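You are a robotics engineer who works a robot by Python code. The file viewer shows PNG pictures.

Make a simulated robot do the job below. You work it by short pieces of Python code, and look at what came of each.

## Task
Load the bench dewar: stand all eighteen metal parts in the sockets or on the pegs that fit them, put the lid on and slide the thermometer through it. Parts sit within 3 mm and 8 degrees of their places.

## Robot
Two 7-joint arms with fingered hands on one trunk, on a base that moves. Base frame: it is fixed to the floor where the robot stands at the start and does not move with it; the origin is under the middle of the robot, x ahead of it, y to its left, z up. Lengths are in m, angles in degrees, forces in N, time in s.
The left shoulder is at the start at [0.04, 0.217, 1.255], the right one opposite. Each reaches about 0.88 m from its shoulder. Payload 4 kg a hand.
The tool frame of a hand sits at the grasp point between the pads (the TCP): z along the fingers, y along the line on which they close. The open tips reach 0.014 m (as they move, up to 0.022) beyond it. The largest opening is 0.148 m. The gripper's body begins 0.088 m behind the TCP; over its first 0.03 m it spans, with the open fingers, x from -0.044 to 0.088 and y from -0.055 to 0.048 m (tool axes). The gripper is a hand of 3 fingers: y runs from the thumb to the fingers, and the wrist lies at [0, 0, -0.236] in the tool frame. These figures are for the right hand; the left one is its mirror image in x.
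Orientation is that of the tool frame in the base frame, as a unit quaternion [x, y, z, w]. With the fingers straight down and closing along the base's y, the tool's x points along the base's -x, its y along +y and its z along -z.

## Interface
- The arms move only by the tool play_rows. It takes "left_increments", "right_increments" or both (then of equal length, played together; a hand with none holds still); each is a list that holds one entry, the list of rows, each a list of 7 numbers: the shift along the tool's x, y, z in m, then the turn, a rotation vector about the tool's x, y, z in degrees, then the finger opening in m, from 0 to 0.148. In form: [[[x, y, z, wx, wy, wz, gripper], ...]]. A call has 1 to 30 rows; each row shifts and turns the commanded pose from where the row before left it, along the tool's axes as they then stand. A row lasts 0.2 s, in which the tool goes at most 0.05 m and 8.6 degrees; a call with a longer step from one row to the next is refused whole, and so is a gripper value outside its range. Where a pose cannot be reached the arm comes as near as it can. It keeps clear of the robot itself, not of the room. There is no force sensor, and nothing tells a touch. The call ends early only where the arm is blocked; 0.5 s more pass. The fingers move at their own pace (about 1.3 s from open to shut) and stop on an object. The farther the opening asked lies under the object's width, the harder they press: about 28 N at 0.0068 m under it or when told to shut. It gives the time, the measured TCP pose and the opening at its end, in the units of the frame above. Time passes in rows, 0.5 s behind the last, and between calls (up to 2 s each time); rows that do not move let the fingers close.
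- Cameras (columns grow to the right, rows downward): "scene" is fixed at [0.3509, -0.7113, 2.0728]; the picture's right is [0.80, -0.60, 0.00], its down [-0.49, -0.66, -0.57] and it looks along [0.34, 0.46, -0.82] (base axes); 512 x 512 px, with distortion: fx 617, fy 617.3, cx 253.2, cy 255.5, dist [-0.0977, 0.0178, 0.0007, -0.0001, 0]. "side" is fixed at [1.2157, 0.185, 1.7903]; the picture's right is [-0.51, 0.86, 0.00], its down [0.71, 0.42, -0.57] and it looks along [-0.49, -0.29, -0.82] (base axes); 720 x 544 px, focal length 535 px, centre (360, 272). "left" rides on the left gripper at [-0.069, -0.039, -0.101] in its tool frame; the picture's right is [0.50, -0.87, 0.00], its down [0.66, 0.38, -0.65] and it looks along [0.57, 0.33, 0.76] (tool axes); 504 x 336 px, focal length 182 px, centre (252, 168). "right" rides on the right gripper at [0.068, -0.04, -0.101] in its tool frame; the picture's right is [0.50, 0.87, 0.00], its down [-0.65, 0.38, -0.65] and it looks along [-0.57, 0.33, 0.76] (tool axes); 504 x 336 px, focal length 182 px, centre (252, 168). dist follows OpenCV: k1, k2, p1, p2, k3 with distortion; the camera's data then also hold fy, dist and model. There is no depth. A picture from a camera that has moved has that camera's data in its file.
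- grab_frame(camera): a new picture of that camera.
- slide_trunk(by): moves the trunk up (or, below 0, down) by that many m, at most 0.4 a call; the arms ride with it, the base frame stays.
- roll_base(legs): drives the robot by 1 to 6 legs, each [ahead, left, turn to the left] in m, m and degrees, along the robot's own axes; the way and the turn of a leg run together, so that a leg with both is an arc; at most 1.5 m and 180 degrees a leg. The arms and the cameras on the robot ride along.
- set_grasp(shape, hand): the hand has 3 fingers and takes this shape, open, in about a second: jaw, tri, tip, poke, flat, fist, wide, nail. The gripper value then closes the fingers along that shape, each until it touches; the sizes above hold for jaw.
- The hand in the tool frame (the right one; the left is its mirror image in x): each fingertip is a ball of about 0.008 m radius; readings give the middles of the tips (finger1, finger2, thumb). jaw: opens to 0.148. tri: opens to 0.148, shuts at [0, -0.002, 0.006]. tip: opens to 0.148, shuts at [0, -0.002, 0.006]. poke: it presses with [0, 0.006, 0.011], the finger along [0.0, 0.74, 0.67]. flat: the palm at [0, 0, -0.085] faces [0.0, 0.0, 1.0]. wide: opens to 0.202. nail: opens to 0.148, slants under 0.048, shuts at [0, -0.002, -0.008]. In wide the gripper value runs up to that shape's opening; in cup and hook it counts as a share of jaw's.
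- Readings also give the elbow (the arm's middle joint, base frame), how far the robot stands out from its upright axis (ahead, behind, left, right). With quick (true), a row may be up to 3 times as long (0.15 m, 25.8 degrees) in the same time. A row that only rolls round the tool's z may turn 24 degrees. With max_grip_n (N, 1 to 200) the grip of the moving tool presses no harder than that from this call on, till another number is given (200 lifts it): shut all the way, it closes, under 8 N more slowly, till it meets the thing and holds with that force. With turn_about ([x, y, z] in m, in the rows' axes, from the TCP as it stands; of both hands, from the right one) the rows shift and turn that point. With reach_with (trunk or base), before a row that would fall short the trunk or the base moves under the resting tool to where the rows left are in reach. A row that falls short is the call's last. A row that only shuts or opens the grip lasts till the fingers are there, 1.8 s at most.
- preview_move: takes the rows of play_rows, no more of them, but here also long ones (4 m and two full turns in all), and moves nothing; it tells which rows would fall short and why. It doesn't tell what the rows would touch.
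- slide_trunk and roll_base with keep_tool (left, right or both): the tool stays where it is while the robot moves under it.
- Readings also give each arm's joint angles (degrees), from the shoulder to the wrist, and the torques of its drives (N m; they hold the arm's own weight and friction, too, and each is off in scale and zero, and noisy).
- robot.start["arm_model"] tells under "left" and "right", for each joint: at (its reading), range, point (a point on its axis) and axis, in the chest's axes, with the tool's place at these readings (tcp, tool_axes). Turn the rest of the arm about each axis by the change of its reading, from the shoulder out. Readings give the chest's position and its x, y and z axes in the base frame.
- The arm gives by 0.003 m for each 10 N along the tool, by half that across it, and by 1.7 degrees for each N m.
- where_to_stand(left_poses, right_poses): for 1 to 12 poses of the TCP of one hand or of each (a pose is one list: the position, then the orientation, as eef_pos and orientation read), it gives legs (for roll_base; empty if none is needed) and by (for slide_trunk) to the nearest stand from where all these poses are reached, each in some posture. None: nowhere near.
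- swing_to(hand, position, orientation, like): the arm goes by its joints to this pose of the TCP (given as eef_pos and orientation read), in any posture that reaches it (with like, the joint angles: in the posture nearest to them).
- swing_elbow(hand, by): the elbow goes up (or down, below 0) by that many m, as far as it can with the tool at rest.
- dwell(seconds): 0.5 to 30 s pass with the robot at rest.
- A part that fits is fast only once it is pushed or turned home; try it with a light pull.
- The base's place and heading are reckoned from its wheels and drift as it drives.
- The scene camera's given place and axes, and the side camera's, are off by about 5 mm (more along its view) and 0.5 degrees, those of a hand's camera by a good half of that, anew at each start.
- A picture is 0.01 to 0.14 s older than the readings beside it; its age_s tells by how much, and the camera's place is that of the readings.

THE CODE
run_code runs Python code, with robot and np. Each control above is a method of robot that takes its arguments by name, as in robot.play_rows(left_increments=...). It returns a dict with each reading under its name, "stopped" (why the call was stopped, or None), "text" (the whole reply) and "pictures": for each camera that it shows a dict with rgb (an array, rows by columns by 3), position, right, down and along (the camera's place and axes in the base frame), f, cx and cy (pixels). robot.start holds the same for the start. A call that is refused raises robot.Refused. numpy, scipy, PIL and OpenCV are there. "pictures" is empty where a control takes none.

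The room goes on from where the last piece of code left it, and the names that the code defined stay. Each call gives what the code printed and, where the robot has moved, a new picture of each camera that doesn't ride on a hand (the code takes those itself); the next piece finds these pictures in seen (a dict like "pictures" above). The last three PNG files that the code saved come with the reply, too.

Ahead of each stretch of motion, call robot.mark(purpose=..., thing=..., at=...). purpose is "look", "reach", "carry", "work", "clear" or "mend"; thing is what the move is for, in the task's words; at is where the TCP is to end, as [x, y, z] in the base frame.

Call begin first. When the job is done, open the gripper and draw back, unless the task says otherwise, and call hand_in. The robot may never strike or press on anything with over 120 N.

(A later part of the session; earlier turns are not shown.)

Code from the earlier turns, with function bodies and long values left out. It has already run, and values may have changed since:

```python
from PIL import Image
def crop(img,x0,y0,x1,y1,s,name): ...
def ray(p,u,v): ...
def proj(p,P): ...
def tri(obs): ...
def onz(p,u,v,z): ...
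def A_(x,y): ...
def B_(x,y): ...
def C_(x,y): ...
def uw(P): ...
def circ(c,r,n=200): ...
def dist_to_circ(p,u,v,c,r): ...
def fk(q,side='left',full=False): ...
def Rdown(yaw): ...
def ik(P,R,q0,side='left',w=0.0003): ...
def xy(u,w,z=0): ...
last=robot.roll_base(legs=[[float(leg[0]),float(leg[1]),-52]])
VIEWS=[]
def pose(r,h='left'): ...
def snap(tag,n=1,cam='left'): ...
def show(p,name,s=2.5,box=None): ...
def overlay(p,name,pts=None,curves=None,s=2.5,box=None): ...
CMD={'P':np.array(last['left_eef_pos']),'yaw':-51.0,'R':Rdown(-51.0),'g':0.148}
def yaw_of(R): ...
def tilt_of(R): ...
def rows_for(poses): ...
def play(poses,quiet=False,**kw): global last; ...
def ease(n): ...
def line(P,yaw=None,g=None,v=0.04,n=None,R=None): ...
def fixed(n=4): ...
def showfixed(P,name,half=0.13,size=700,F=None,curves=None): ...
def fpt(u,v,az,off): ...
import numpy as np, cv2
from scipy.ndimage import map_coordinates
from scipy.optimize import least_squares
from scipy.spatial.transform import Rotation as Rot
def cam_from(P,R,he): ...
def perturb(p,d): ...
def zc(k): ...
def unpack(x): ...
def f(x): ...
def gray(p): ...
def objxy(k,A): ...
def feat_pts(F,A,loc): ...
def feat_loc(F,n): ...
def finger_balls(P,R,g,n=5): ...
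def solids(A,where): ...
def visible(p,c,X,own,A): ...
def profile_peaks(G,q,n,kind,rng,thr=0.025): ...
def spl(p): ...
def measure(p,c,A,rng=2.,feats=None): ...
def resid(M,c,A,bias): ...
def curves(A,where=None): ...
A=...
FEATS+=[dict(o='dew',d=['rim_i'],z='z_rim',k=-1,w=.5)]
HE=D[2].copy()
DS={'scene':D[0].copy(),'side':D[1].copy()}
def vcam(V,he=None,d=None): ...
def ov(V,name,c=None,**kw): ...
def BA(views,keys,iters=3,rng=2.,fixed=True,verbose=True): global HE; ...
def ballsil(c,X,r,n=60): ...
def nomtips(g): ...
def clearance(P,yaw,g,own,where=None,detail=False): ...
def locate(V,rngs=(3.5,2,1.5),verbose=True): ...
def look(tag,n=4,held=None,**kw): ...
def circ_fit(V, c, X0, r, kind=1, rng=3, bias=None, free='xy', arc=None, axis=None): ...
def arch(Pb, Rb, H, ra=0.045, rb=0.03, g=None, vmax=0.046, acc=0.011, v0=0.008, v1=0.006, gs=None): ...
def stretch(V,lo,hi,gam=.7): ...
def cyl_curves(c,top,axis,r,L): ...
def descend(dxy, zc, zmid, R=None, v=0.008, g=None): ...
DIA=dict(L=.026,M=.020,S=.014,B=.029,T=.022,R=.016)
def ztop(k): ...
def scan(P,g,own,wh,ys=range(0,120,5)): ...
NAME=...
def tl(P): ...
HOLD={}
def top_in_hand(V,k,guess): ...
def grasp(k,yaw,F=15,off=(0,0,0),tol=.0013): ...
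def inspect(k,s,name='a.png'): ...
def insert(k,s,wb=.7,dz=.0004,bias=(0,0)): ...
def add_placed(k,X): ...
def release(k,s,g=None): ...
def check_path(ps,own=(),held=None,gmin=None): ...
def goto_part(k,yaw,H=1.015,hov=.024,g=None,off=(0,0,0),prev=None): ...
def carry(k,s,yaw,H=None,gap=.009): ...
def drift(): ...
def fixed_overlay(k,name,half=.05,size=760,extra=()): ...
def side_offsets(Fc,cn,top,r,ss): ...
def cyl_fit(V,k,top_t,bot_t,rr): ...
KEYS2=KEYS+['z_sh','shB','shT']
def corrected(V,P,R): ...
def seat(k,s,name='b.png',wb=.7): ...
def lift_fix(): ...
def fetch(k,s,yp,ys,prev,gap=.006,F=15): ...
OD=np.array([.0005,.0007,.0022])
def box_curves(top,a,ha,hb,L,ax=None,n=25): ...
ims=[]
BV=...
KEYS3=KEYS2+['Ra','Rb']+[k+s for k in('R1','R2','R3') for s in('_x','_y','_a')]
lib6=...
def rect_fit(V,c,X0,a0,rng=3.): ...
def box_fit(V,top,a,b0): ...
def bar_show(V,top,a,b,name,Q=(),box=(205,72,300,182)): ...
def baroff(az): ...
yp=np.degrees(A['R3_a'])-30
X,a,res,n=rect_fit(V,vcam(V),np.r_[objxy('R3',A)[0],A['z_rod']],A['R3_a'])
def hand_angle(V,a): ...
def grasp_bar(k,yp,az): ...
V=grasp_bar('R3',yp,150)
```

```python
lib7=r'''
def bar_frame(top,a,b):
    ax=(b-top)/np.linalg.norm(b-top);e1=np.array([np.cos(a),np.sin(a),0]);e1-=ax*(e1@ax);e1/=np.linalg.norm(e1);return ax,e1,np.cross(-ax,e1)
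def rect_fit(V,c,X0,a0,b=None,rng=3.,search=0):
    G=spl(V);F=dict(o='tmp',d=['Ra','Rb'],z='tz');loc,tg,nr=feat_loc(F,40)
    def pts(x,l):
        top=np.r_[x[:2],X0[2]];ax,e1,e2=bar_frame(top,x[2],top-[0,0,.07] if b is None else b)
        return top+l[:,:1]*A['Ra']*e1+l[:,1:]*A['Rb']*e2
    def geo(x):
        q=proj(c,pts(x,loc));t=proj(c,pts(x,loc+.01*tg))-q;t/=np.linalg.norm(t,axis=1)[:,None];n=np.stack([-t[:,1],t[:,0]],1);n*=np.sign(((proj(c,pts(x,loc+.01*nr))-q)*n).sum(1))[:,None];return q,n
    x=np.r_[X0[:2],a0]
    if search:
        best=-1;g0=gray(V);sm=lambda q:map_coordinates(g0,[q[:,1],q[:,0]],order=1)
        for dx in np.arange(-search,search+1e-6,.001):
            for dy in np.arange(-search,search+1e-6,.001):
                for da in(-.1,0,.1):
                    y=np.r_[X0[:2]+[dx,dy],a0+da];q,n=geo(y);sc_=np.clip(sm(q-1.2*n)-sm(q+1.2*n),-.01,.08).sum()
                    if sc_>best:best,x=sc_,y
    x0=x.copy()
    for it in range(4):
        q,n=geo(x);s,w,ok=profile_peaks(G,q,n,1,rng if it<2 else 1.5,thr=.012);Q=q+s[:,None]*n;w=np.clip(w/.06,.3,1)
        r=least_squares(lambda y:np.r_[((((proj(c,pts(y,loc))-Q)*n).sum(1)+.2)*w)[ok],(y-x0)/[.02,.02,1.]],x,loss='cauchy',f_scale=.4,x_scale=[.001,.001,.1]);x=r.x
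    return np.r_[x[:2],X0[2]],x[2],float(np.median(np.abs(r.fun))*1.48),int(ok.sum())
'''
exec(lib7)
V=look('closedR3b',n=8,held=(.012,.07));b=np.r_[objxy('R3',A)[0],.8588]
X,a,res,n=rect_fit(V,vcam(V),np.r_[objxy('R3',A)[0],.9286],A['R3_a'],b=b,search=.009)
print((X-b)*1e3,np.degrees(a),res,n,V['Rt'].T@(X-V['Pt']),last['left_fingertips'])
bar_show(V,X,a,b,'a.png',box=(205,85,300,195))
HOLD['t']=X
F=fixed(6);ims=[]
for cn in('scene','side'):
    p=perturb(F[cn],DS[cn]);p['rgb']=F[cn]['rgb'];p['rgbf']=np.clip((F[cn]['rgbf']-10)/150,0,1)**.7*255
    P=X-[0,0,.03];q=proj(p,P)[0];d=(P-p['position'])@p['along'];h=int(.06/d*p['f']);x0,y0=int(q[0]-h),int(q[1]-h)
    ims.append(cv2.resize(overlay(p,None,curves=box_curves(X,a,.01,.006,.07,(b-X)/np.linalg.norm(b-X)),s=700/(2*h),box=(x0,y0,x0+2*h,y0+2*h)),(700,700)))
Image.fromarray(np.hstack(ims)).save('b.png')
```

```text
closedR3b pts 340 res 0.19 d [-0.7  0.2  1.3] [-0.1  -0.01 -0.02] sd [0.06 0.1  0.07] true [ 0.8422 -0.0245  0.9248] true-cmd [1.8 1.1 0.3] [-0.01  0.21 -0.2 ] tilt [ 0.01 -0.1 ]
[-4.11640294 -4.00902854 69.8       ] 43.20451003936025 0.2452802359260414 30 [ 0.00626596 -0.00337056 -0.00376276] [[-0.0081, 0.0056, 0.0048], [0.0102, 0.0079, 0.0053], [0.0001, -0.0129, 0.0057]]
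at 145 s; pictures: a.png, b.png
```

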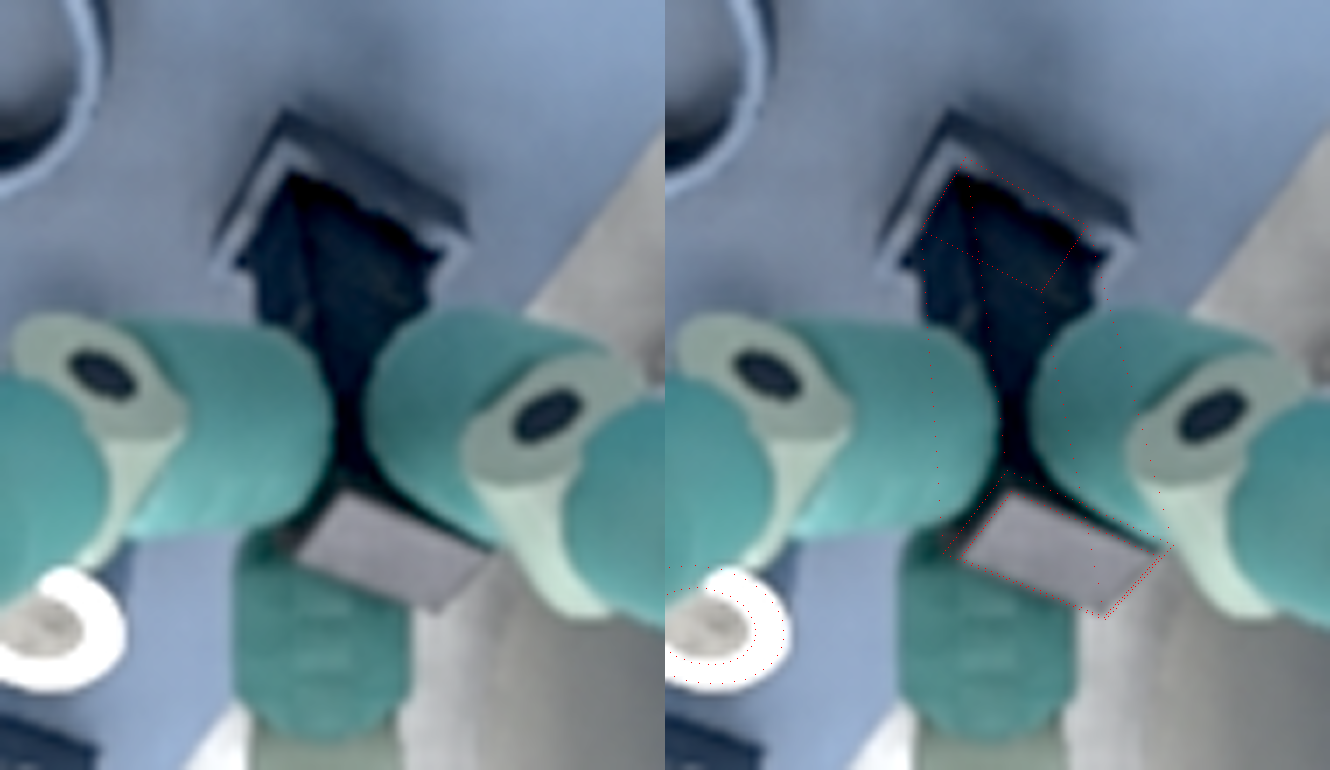

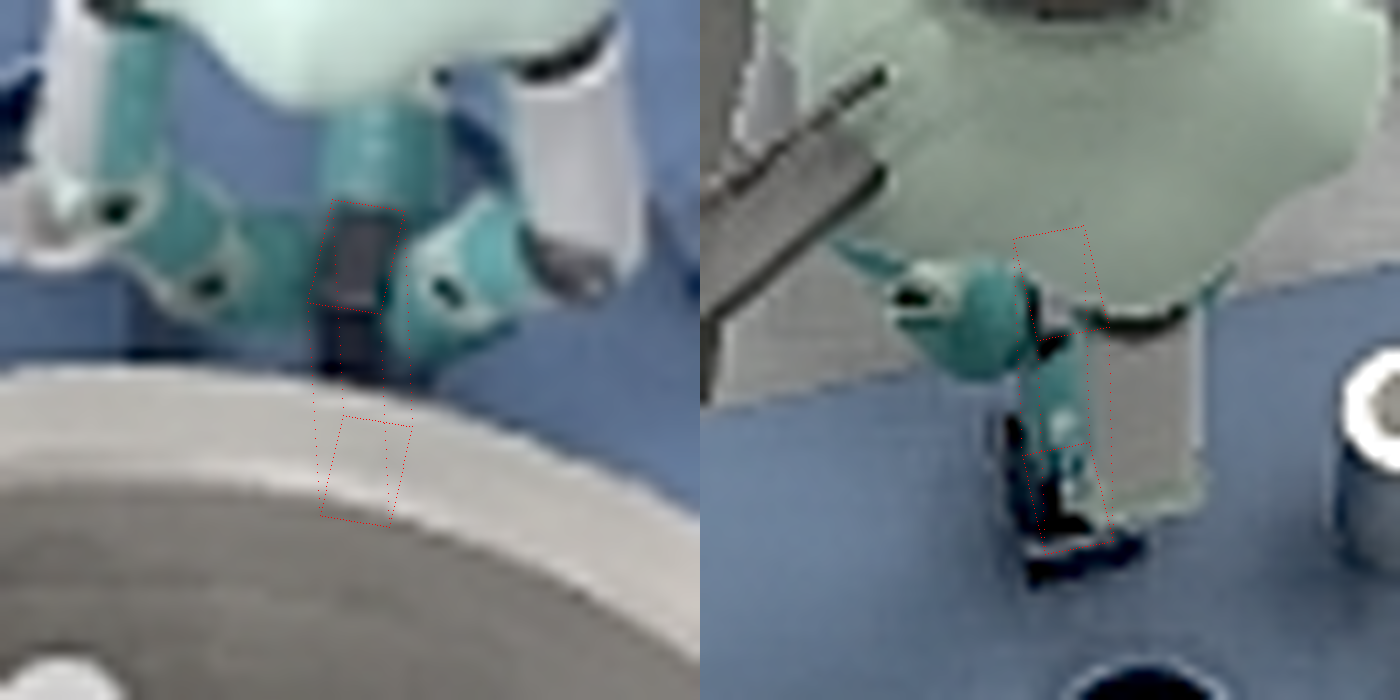

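```python
def set_bar(V,X,a,b):
    ax,e1,e2=bar_frame(X,a,b);HOLD['Rb']=V['Rt'].T@np.stack([e1,e2,-ax],1);HOLD['top']=V['Rt'].T@(X-V['Pt']);HOLD['bot0']=V['Rt'].T@(X+ax*.07-V['Pt'])
set_bar(V,X,a,b)
def bar_R(s,flip):
    return Rot.from_euler('z',objxy(s,A)[1]+flip*np.pi).as_matrix()@HOLD['Rb'].T
def carry_bar(k,s,yaw0,gap=.009):
    R=min((bar_R(s,f) for f in(0,1)),key=lambda R:abs((yaw_of(R)-yaw0+180)%360-180));print('  yaw',yaw_of(R),'tilt',tilt_of(R))
    P=np.r_[objxy(s,A)[0],A['z_sock']+gap]-R@HOLD['bot0']
    ps=arch(P-OD,R,A['z_rim']+.07+.028,ra=.04,rb=.028)
    assert check_path(ps,[k,s],held=k)>.002
    print('  clearance at seat',clearance(P-[0,0,gap+.0305],yaw_of(R),.026,[k]))
    robot.mark(purpose="carry",thing=NAME['R'],at=tl(P-[0,0,gap+.0305]))
    play(ps,quiet=True)
    V=look('hover'+k,n=8,held=(.016,.07));print('  width',last['left_grip_width'],last['left_fingertips']);return V
def inspect_bar(k,s,name='a.png',search=.003):
    V=VIEWS[-1];c=vcam(V);X=V['Pt']+V['Rt']@HOLD['top'];b=V['Pt']+V['Rt']@HOLD['bot0'];e1=V['Rt']@HOLD['Rb'][:,0];a=np.arctan2(e1[1],e1[0]);X0=X.copy();b0=b.copy()
    for it in range(2):
        X,a,res,n=rect_fit(V,c,X,a,b=b,search=search if it==0 else 0);b,Q,res2=box_fit(V,X,a,b)
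    so,sa=objxy(s,A);da=(np.degrees(a-sa)+90)%180-90
    print('  top-target',((X[:2]-so)*1e3).round(1),'moved',((X-X0)*1e3).round(1),'res',round(res,2),n,'| bottom-target',((b[:2]-so)*1e3).round(1),'moved',((b-b0)*1e3).round(1),'z',b[2].round(4),'res',round(res2,2),len(Q),'| angle',round(da,1))
    set_bar(V,X,a,b);HOLD.update(t=X,b=b,da=da,a=a);bar_show(V,X,a,b,name,Q)
carry_bar('R3','sR2',60)
inspect_bar('R3','sR2')
```

```text
yaw 62.51285937441607 tilt [ 0.19651414 -4.75903036]
  path 17 rows, min clearance 22.6 ('wall', 0)
  clearance at seat (np.float64(0.002912960913214231), 'pB3')
hoverR3 pts 360 res 0.13 d [0.4 0.7 0.2] [-0.19 -0.17 -0.05] sd [0.1  0.11 0.19] true [ 0.6954 -0.2562  0.9853] true-cmd [ 0.6 -1.1  2.5] [ 0.05 -0.04 -0.26] tilt [ 0.21 -4.71]
  width 0.0122 [[-0.0081, 0.0056, 0.0048], [0.0106, 0.0059, 0.0049], [0.0001, -0.0129, 0.0057]]
  top-target [ 0.4 -1.7] moved [0.3 0.1 0. ] res 0.26 33 | bottom-target [-0.5 -2.1] moved [-0.7 -0.4  0. ] z 0.9197 res 0.14 33 | angle 1.4
at 149 s; pictures: scene, side, a.png
```

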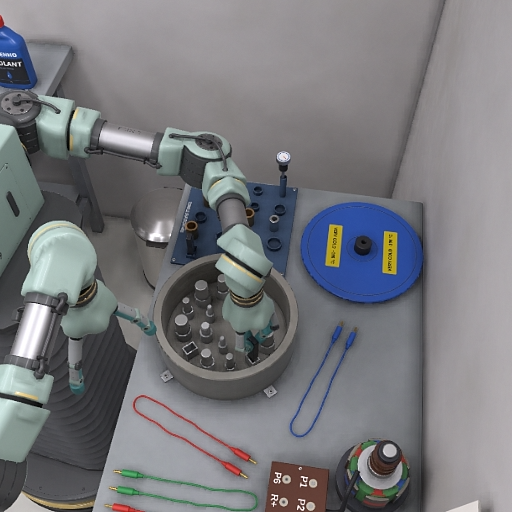

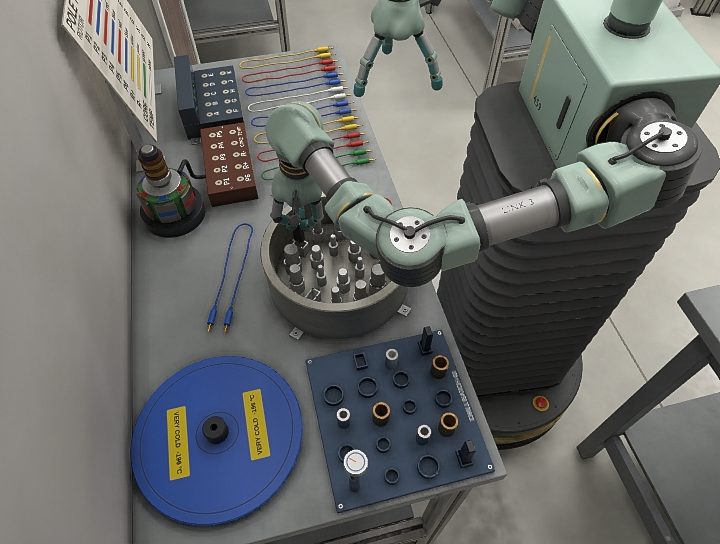

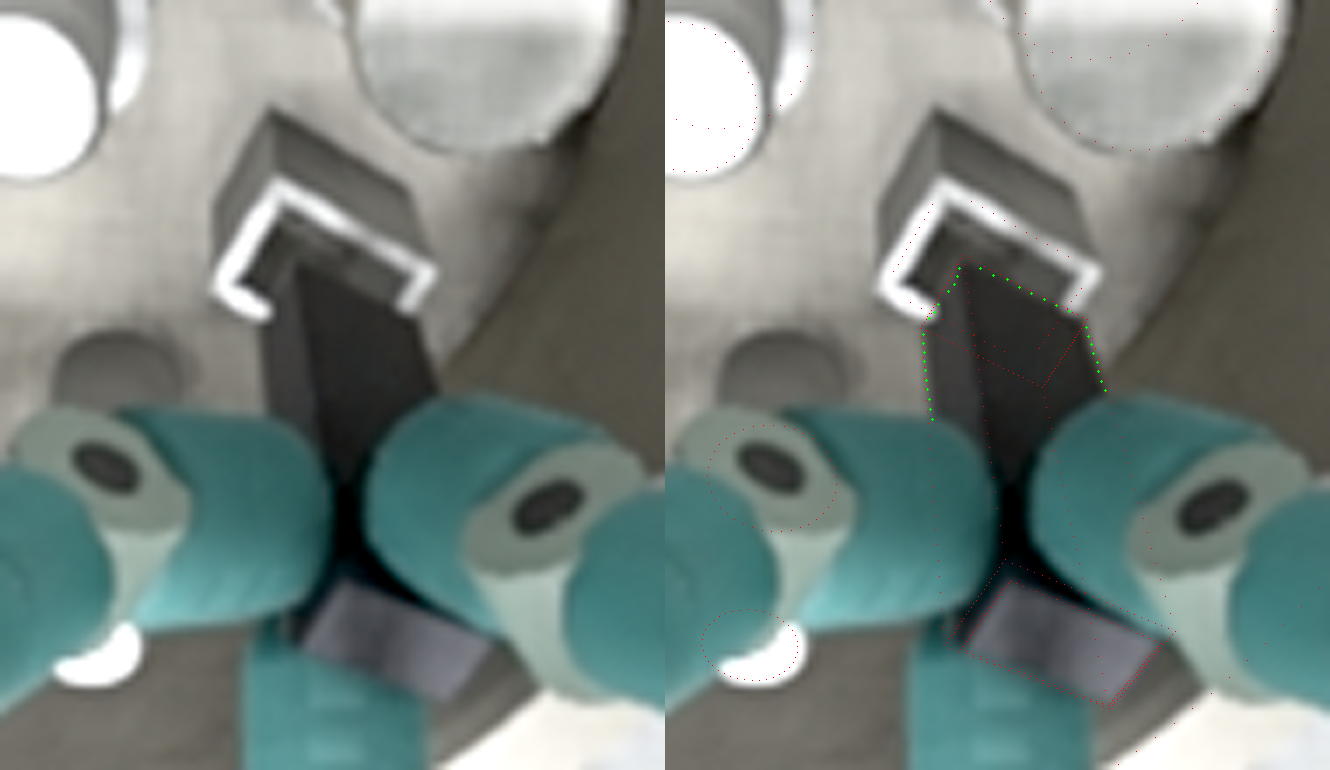

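```python
def seat_bar(k,s):
    V=VIEWS[-1];so=objxy(s,A)[0]
    Rn=Rot.from_euler('z',-.8*HOLD['da'],degrees=True).as_matrix()@CMD['R'];dR=Rn@CMD['R'].T
    pt=.75*HOLD['b']+.25*HOLD['t'];pt=V['Pt']+dR@(pt-V['Pt'])
    d=so-pt[:2]+.7*drift();z1=CMD['P'][2]-(HOLD['b'][2]-A['z_sock']-.0025);P0_=CMD['P'].copy()
    play([(np.r_[P0_[:2]+d,P0_[2]+(z1-P0_[2])*t],Rn,CMD['g']) for t in(.5,1)],quiet=True)
    V=look('rim'+k,n=8,held=(.016,.07));inspect_bar(k,s,search=0)
    d=so-(.75*HOLD['b']+.25*HOLD['t'])[:2];assert np.linalg.norm(d)<.002 and abs(HOLD['da'])<3,'off'
    zc=CMD['P'][2]-(HOLD['t'][2]-.9502);P0_=CMD['P'].copy();t0=HOLD['top'].copy()
    play([(np.r_[P0_[:2]+.7*d,P0_[2]+(zc-P0_[2])*t],Rn,CMD['g']) for t in(.06,.2,.42,.66,.87,1)],quiet=True)
    V=look('in'+k,held=(.016,.07));X0=V['Pt']+V['Rt']@t0
    X,a,res,n=rect_fit(V,vcam(V),X0,HOLD['a'],search=.003);print('  in: top-target',((X[:2]-so)*1e3).round(1),'z',X[2].round(4),'moved in hand',((X-X0)*1e3).round(1),'res',round(res,2),n,'angle',round((np.degrees(a-objxy(s,A)[1])+90)%180-90,1))
    ok=np.linalg.norm(X-X0)<.002 and abs(X[2]-.95)<.002
    if ok:
        V=release(k,s,g=.022);X,a,res,n=rect_fit(V,vcam(V),np.r_[so,.950],objxy(s,A)[1],search=.002);add_placed(k,X)
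        print('RELEASED',k,((X[:2]-so)*1e3).round(1),'res',round(res,2),n,'angle',round((np.degrees(a-objxy(s,A)[1])+90)%180-90,1),last['left_fingertips'])
    bar_show(V,X,a,X-[0,0,.07],'b.png',box=(205,85,300,195));assert ok
seat_bar('R3','sR2')
```

```text
rimR3 pts 395 res 0.13 d [-0.3 -0.9  0.3] [-0.13 -0.03 -0.01] sd [0.08 0.08 0.16] true [ 0.6971 -0.2543  0.9788] true-cmd [ 1.8 -0.4  2.7] [ 0.17 -0.03  0.36] tilt [ 0.16 -4.59]
  top-target [2.2 0.1] moved [ 0.2 -0.   0. ] res 0.19 34 | bottom-target [3.2 2.4] moved [2.1 2.5 0. ] z 0.9132 res 0.41 36 | angle 2.2
Traceback (most recent call last):
  File "code44", line 19, in <module>
    seat_bar('R3','sR2')
    ~~~~~~~~^^^^^^^^^^^^
  File "code44", line 9, in seat_bar
    d=so-(.75*HOLD['b']+.25*HOLD['t'])[:2];assert np.linalg.norm(d)<.002 and abs(HOLD['da'])<3,'off'
                                                  ^^^^^^^^^^^^^^^^^^^^^^^^^^^^^^^^^^^^^^^^^^^^
AssertionError: off
at 150 s; pictures: scene, side, a.png
```

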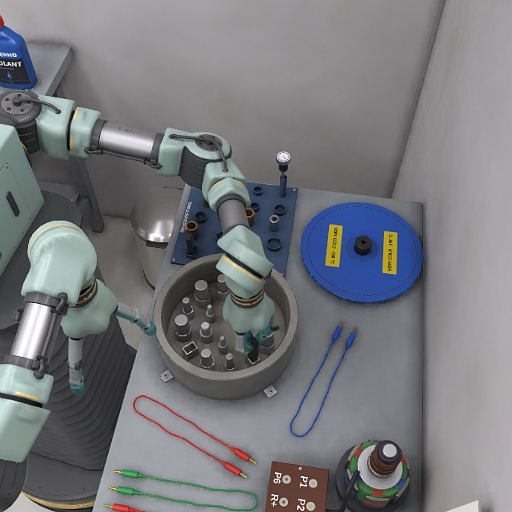

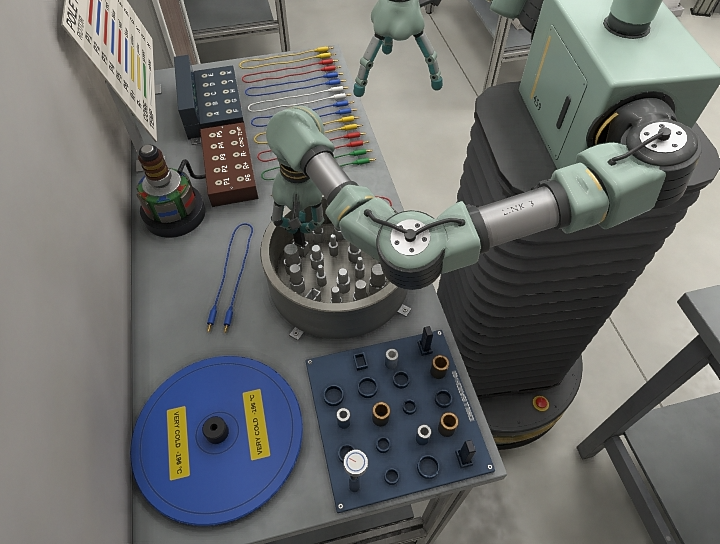

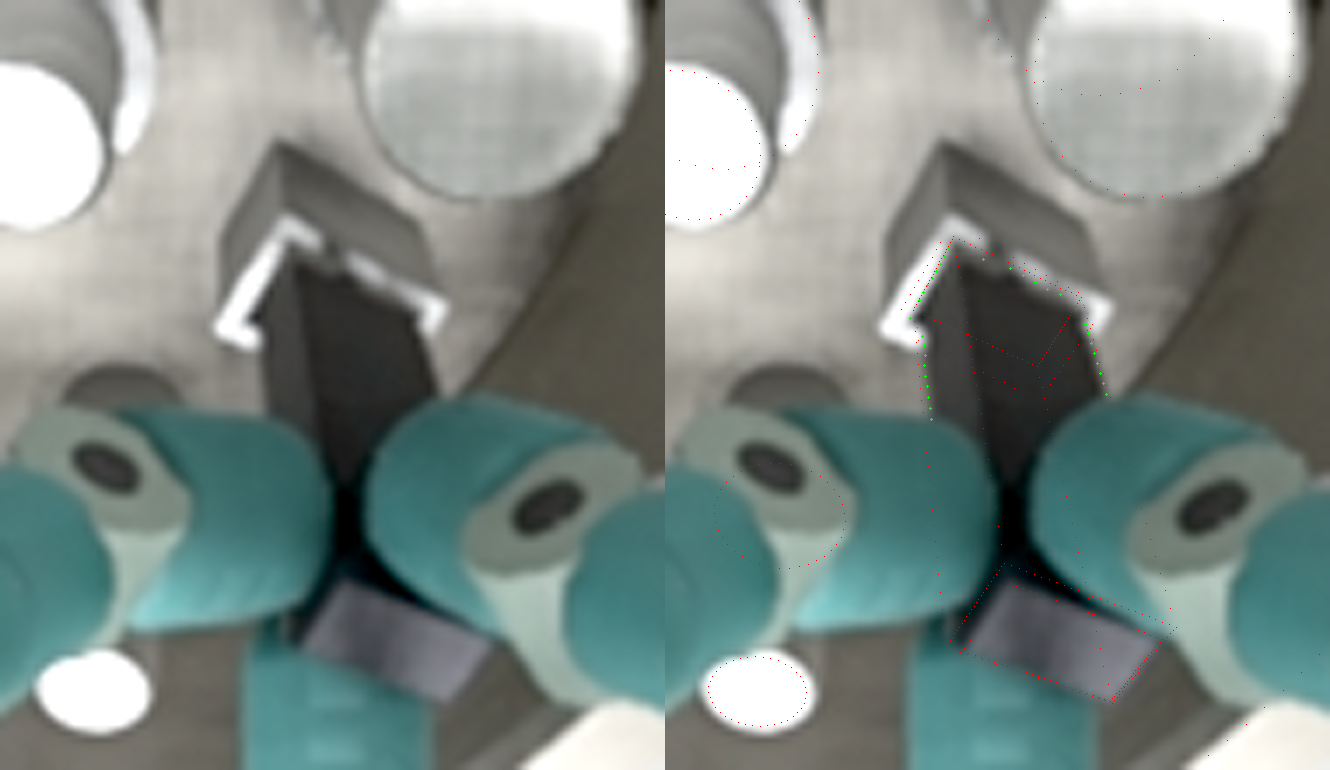

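```python
V=VIEWS[-1]
b=HOLD['b']-np.array([.0021,.0025,0]);set_bar(V,HOLD['t'],HOLD['a'],b);HOLD['b']=b
def finish_bar(k,s,d,da=0):
    so=objxy(s,A)[0];Rn=Rot.from_euler('z',-da,degrees=True).as_matrix()@CMD['R']
    zc=CMD['P'][2]-(HOLD['t'][2]-.9502);P0_=CMD['P'].copy();t0=HOLD['top'].copy()
    play([(np.r_[P0_[:2]+d,P0_[2]+(zc-P0_[2])*t],Rn,CMD['g']) for t in(.03,.15,.38,.64,.86,1)],quiet=True)
    V=look('in'+k,held=(.016,.07));X0=V['Pt']+V['Rt']@t0
    X,a,res,n=rect_fit(V,vcam(V),X0,HOLD['a'],search=.003);print('  in: top-target',((X[:2]-so)*1e3).round(1),'z',X[2].round(4),'moved in hand',((X-X0)*1e3).round(1),'res',round(res,2),n,'angle',round((np.degrees(a-objxy(s,A)[1])+90)%180-90,1))
    ok=np.linalg.norm(X-X0)<.002 and abs(X[2]-.95)<.002
    if ok:
        V=release(k,s,g=.022);X,a,res,n=rect_fit(V,vcam(V),np.r_[so,.950],objxy(s,A)[1],search=.002);add_placed(k,X)
        print('RELEASED',k,((X[:2]-so)*1e3).round(1),'res',round(res,2),n,'angle',round((np.degrees(a-objxy(s,A)[1])+90)%180-90,1),last['left_fingertips'])
    bar_show(V,X,a,X-[0,0,.07],'b.png',box=(205,85,300,195));assert ok
finish_bar('R3','sR2',np.array([-.0008,-.0002]),da=1.5)
```

```text
inR3 pts 388 res 0.16 d [ 0.6 -0.6  0.2] [-0.19 -0.11 -0.  ] sd [0.05 0.04 0.11] true [ 0.6957 -0.2544  0.9458] true-cmd [ 1.3 -0.2  2.6] [0.26 0.03 0.12] tilt [-0.05 -4.5 ]
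  in: top-target [ 0.5 -0. ] z 0.9501 moved in hand [-0.2 -0.   0. ] res 0.16 35 angle 1.2
relR3 pts 372 res 0.15 d [ 0.5 -0.6  0.1] [-0.2  -0.09 -0.02] sd [0.06 0.04 0.11] true [ 0.6957 -0.2544  0.9453] true-cmd [ 1.3 -0.2  2.2] [0.25 0.06 0.1 ] tilt [-0.07 -4.52]
RELEASED R3 [-0.4  0.5] res 0.12 40 angle 1.1 [[-0.0161, 0.009, 0.0062], [0.0164, 0.0094, 0.005], [-0.0001, -0.018, 0.0067]]
at 153 s; pictures: scene, side, b.png
```

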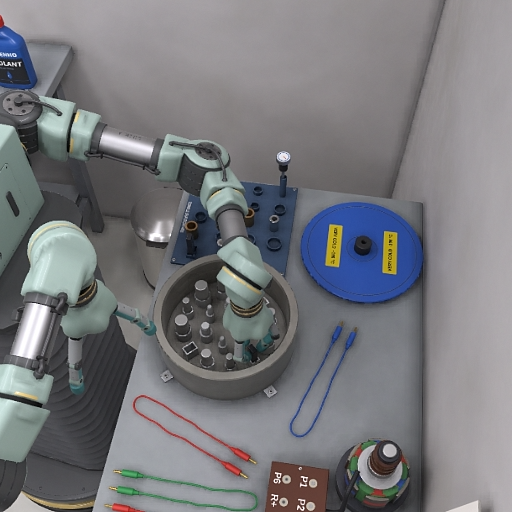

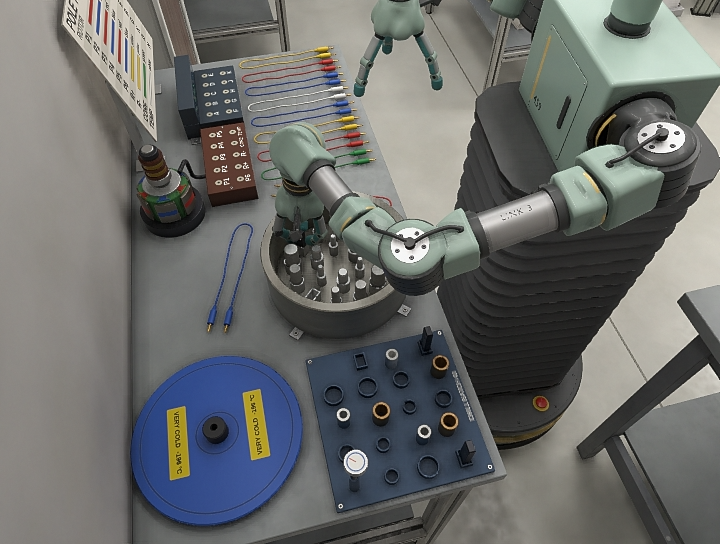

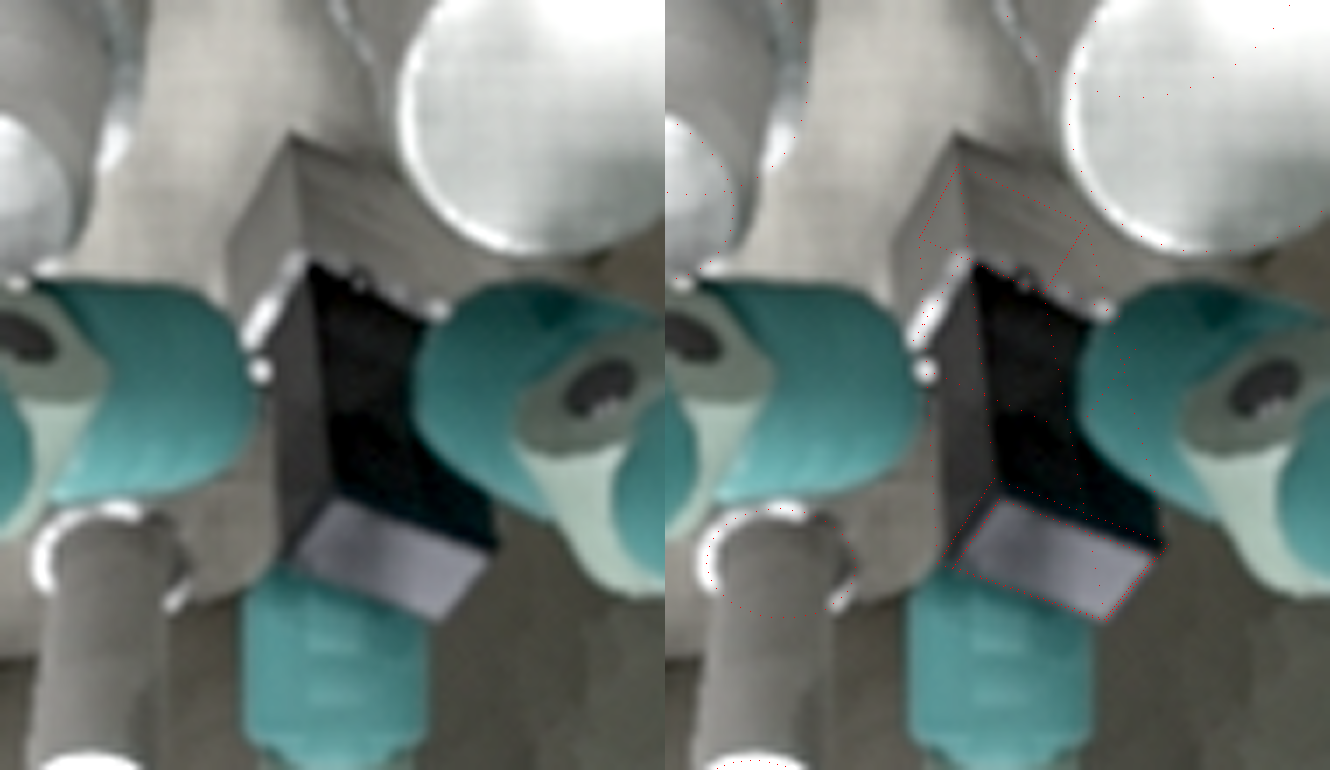

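```python
def baroff(az):return np.array([.0009,-.0002,0])-.0066*np.array([np.cos(np.radians(az)),np.sin(np.radians(az)),0])
def grasp_bar(k,yp,az):
    V=grasp(k,yp,F=12,off=baroff(az),tol=.0016);b=np.r_[objxy(k,A)[0],.8584]
    V=look('closed2'+k,n=6,held=(.016,.07))
    X,a,res,n=rect_fit(V,vcam(V),np.r_[objxy(k,A)[0],.9284],A[k+'_a'],b=b,search=.006)
    print('  bar top shift',((X-b)*1e3).round(1),'turned by',round(np.degrees(a-A[k+'_a']),1),'res',round(res,2),n)
    set_bar(V,X,.5*(a+A[k+'_a']),b);bar_show(V,X,a,b,'c.png',box=(205,85,300,195));return V
yp=np.degrees(A['R2_a'])+30
V=goto_part('R2',yp,prev='R3',g=.028,off=baroff(30))
X,a,res,n=rect_fit(V,vcam(V),np.r_[objxy('R2',A)[0],A['z_rod']],A['R2_a']);print((X[:2]-objxy('R2',A)[0])*1e3,np.degrees(a),res,n)
bar_show(V,X,a,X-[0,0,.07],'a.png',box=(205,60,300,170))
assert np.linalg.norm(X[:2]-objxy('R2',A)[0])<.001
V=grasp_bar('R2',yp,30)
```

```text
path 19 rows, min clearance 4.8 ('pB3', 0)
overR2 pts 111 res 0.16 d [1.1 0.9 0.5] [-0.12  0.   -0.03] sd [0.45 0.44 1.04] true [0.8982 0.2156 0.9507] true-cmd [1.1 2.9 1.3] [-0.19  0.1  -0.05] tilt [-0.1  -0.19]
[0.28467667 0.01259628] 42.00501199286966 0.3537510901668516 40
atR2 pts 141 res 0.16 d [ 0.3 -0.2  0.2] [-0.16  0.12 -0.09] sd [0.31 0.33 0.57] true [0.8983 0.2126 0.9255] true-cmd [1.4 0.7 1.7] [-0.36  0.28 -0.15] tilt [-0.21 -0.23]
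  grasp error mm [ 0.6 -0.8 -0.3]
closedR2 pts 101 res 0.16 d [ 0.3 -0.2  0.4] [-0.13  0.09 -0.1 ] sd [0.36 0.35 0.62] true [0.898  0.2128 0.9255] true-cmd [1.1 0.9 1.7] [-0.33  0.24 -0.16] tilt [-0.18 -0.2 ]
  width 0.0107 top in hand [-6.3 -2.5 -2.4] bottom [-6.6 -2.7 67.6] tips [[-0.0124, 0.0081, 0.006], [0.0069, 0.0045, 0.005], [0.0005, -0.013, 0.005]]
closed2R2 pts 88 res 0.18 d [ 0.3 -0.2  0.4] [-0.12  0.08 -0.09] sd [0.38 0.37 0.65] true [0.898  0.2128 0.9255] true-cmd [1.1 0.9 1.7] [-0.33  0.24 -0.15] tilt [-0.17 -0.19]
  bar top shift [ 1.2  1.1 70. ] turned by 0.7 res 0.4 40
at 161 s; pictures: scene, side, a.png, c.png
```

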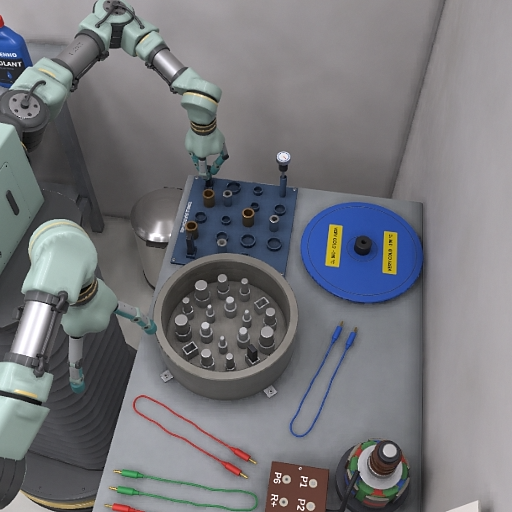

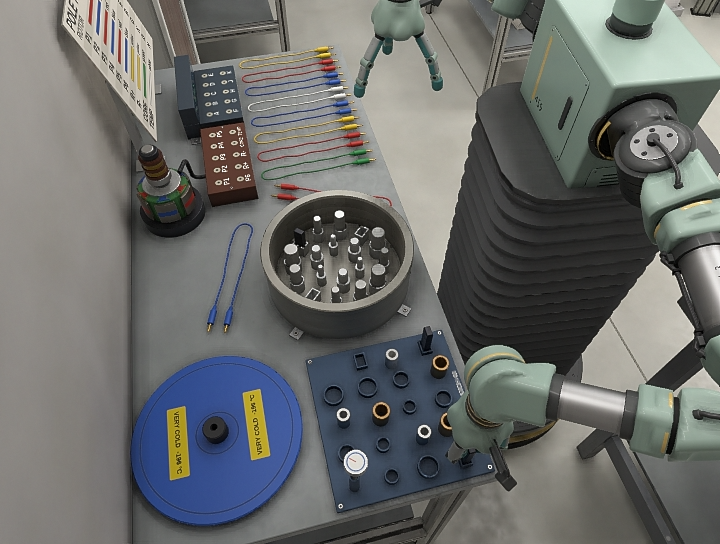

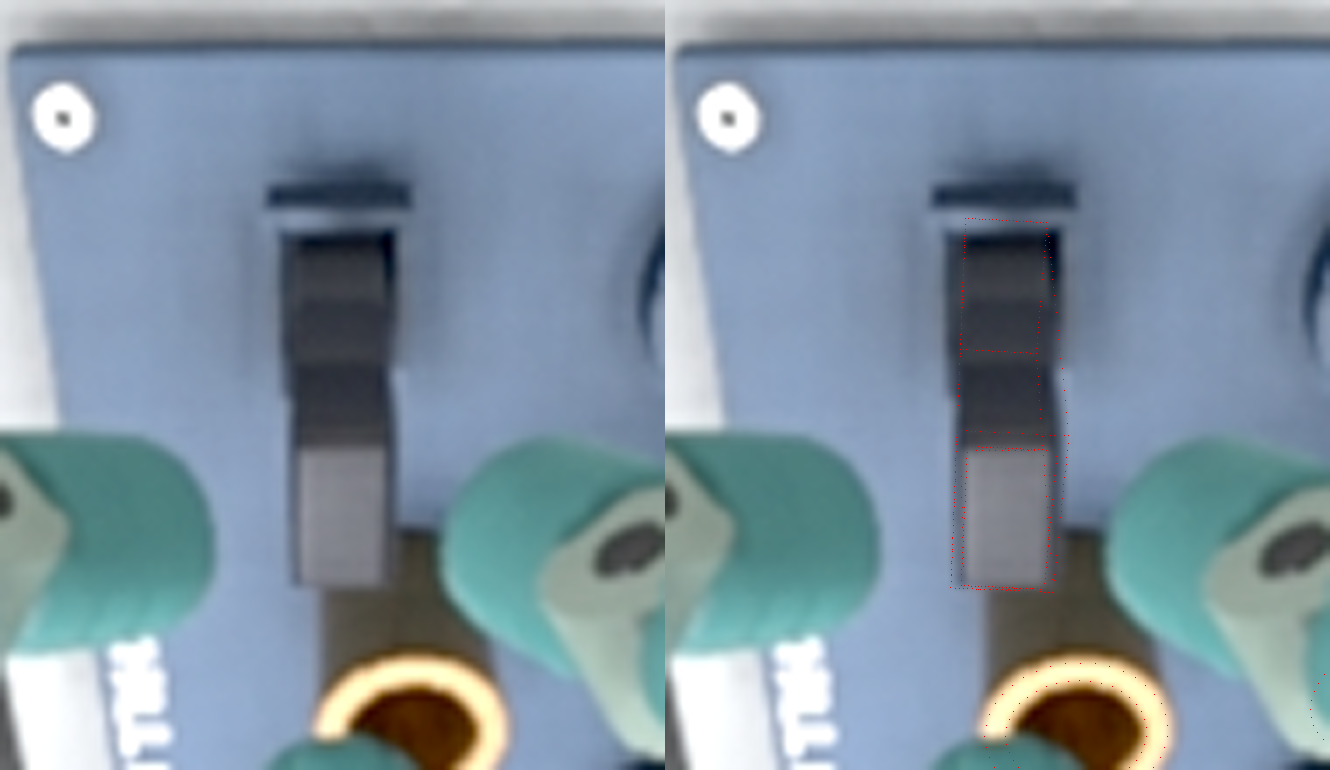

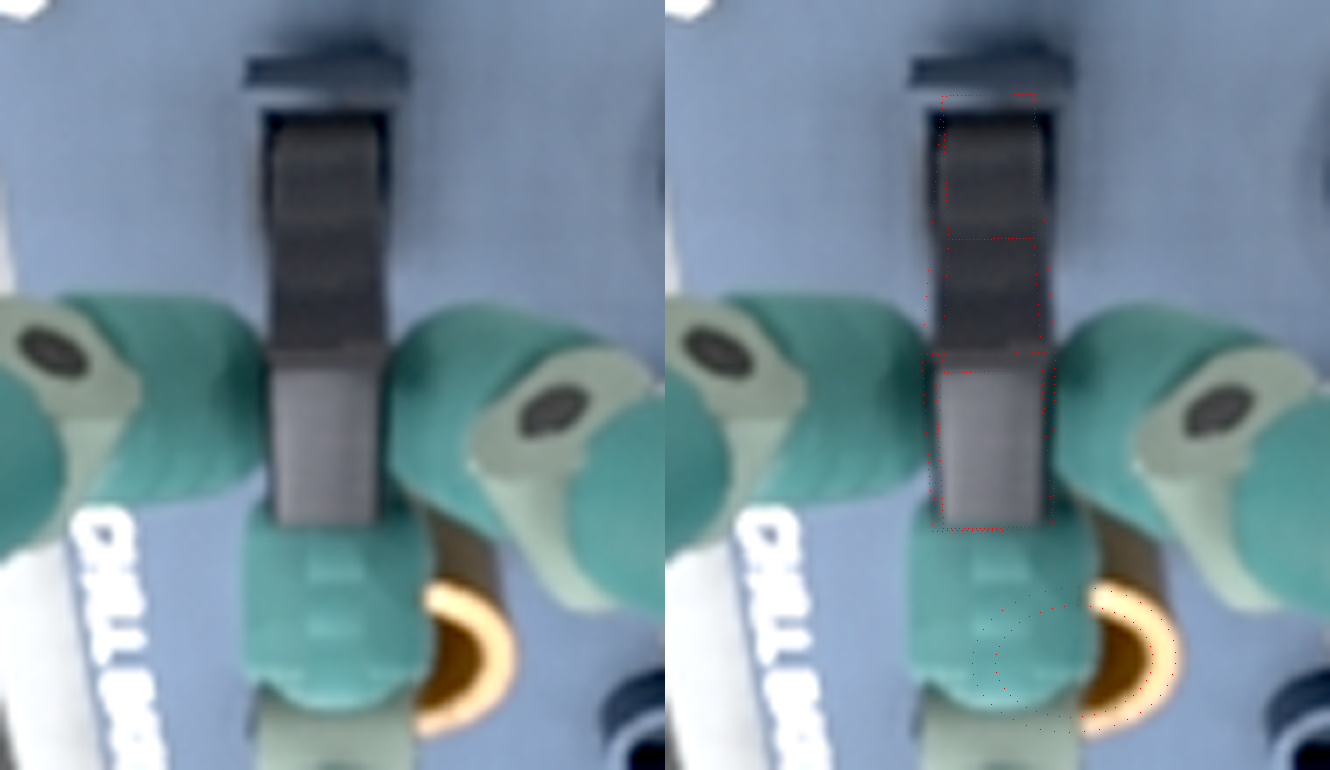

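```python
carry_bar('R2','sR3',30,gap=.008)
inspect_bar('R2','sR3')
HOLD['t'];F=fixed(6);ims=[];X,b,a=HOLD['t'],HOLD['b'],HOLD['a']
def fixed_bar(name,s):
    F=fixed(6);ims=[];X,b,a=HOLD['t'],HOLD['b'],HOLD['a']
    for cn in('scene','side'):
        p=perturb(F[cn],DS[cn]);p['rgb']=F[cn]['rgb'];p['rgbf']=np.clip((F[cn]['rgbf']-10)/170,0,1)**.7*255
        P=X-[0,0,.045];q=proj(p,P)[0];d=(P-p['position'])@p['along'];h=int(.05/d*p['f']);x0,y0=int(q[0]-h),int(q[1]-h)
        ims.append(cv2.resize(overlay(p,None,curves=box_curves(X,a,.01,.006,.07,(b-X)/np.linalg.norm(b-X)),s=700/(2*h),box=(x0,y0,x0+2*h,y0+2*h)),(700,700)))
    Image.fromarray(np.hstack(ims)).save(name)
fixed_bar('b.png','sR3')
```

```text
yaw 29.90934452055174 tilt [ 1.06883872 -0.10169932]
  path 20 rows, min clearance 20.1 ('B2', 0)
  clearance at seat (np.float64(0.0051027552813822236), 'pT3')
hoverR2 pts 311 res 0.15 d [ 0.   0.6 -0.6] [ 0.15  0.06 -0.02] sd [0.1  0.17 0.2 ] true [ 0.7802 -0.1696  0.9859] true-cmd [ 1.4 -0.3  2.8] [-0.13  0.31  0.19] tilt [ 0.76 -0.23]
  width 0.009 [[-0.0121, 0.007, 0.0052], [0.0046, 0.0025, 0.0044], [0.0006, -0.0119, 0.005]]
  top-target [ 4.8 -1.5] moved [ 3.9 -0.5  0. ] res 0.37 30 | bottom-target [9.1 0.3] moved [8.5 1.4 0. ] z 0.9189 res 0.09 26 | angle -3.5
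at 166 s; pictures: scene, side, a.png, b.png
```

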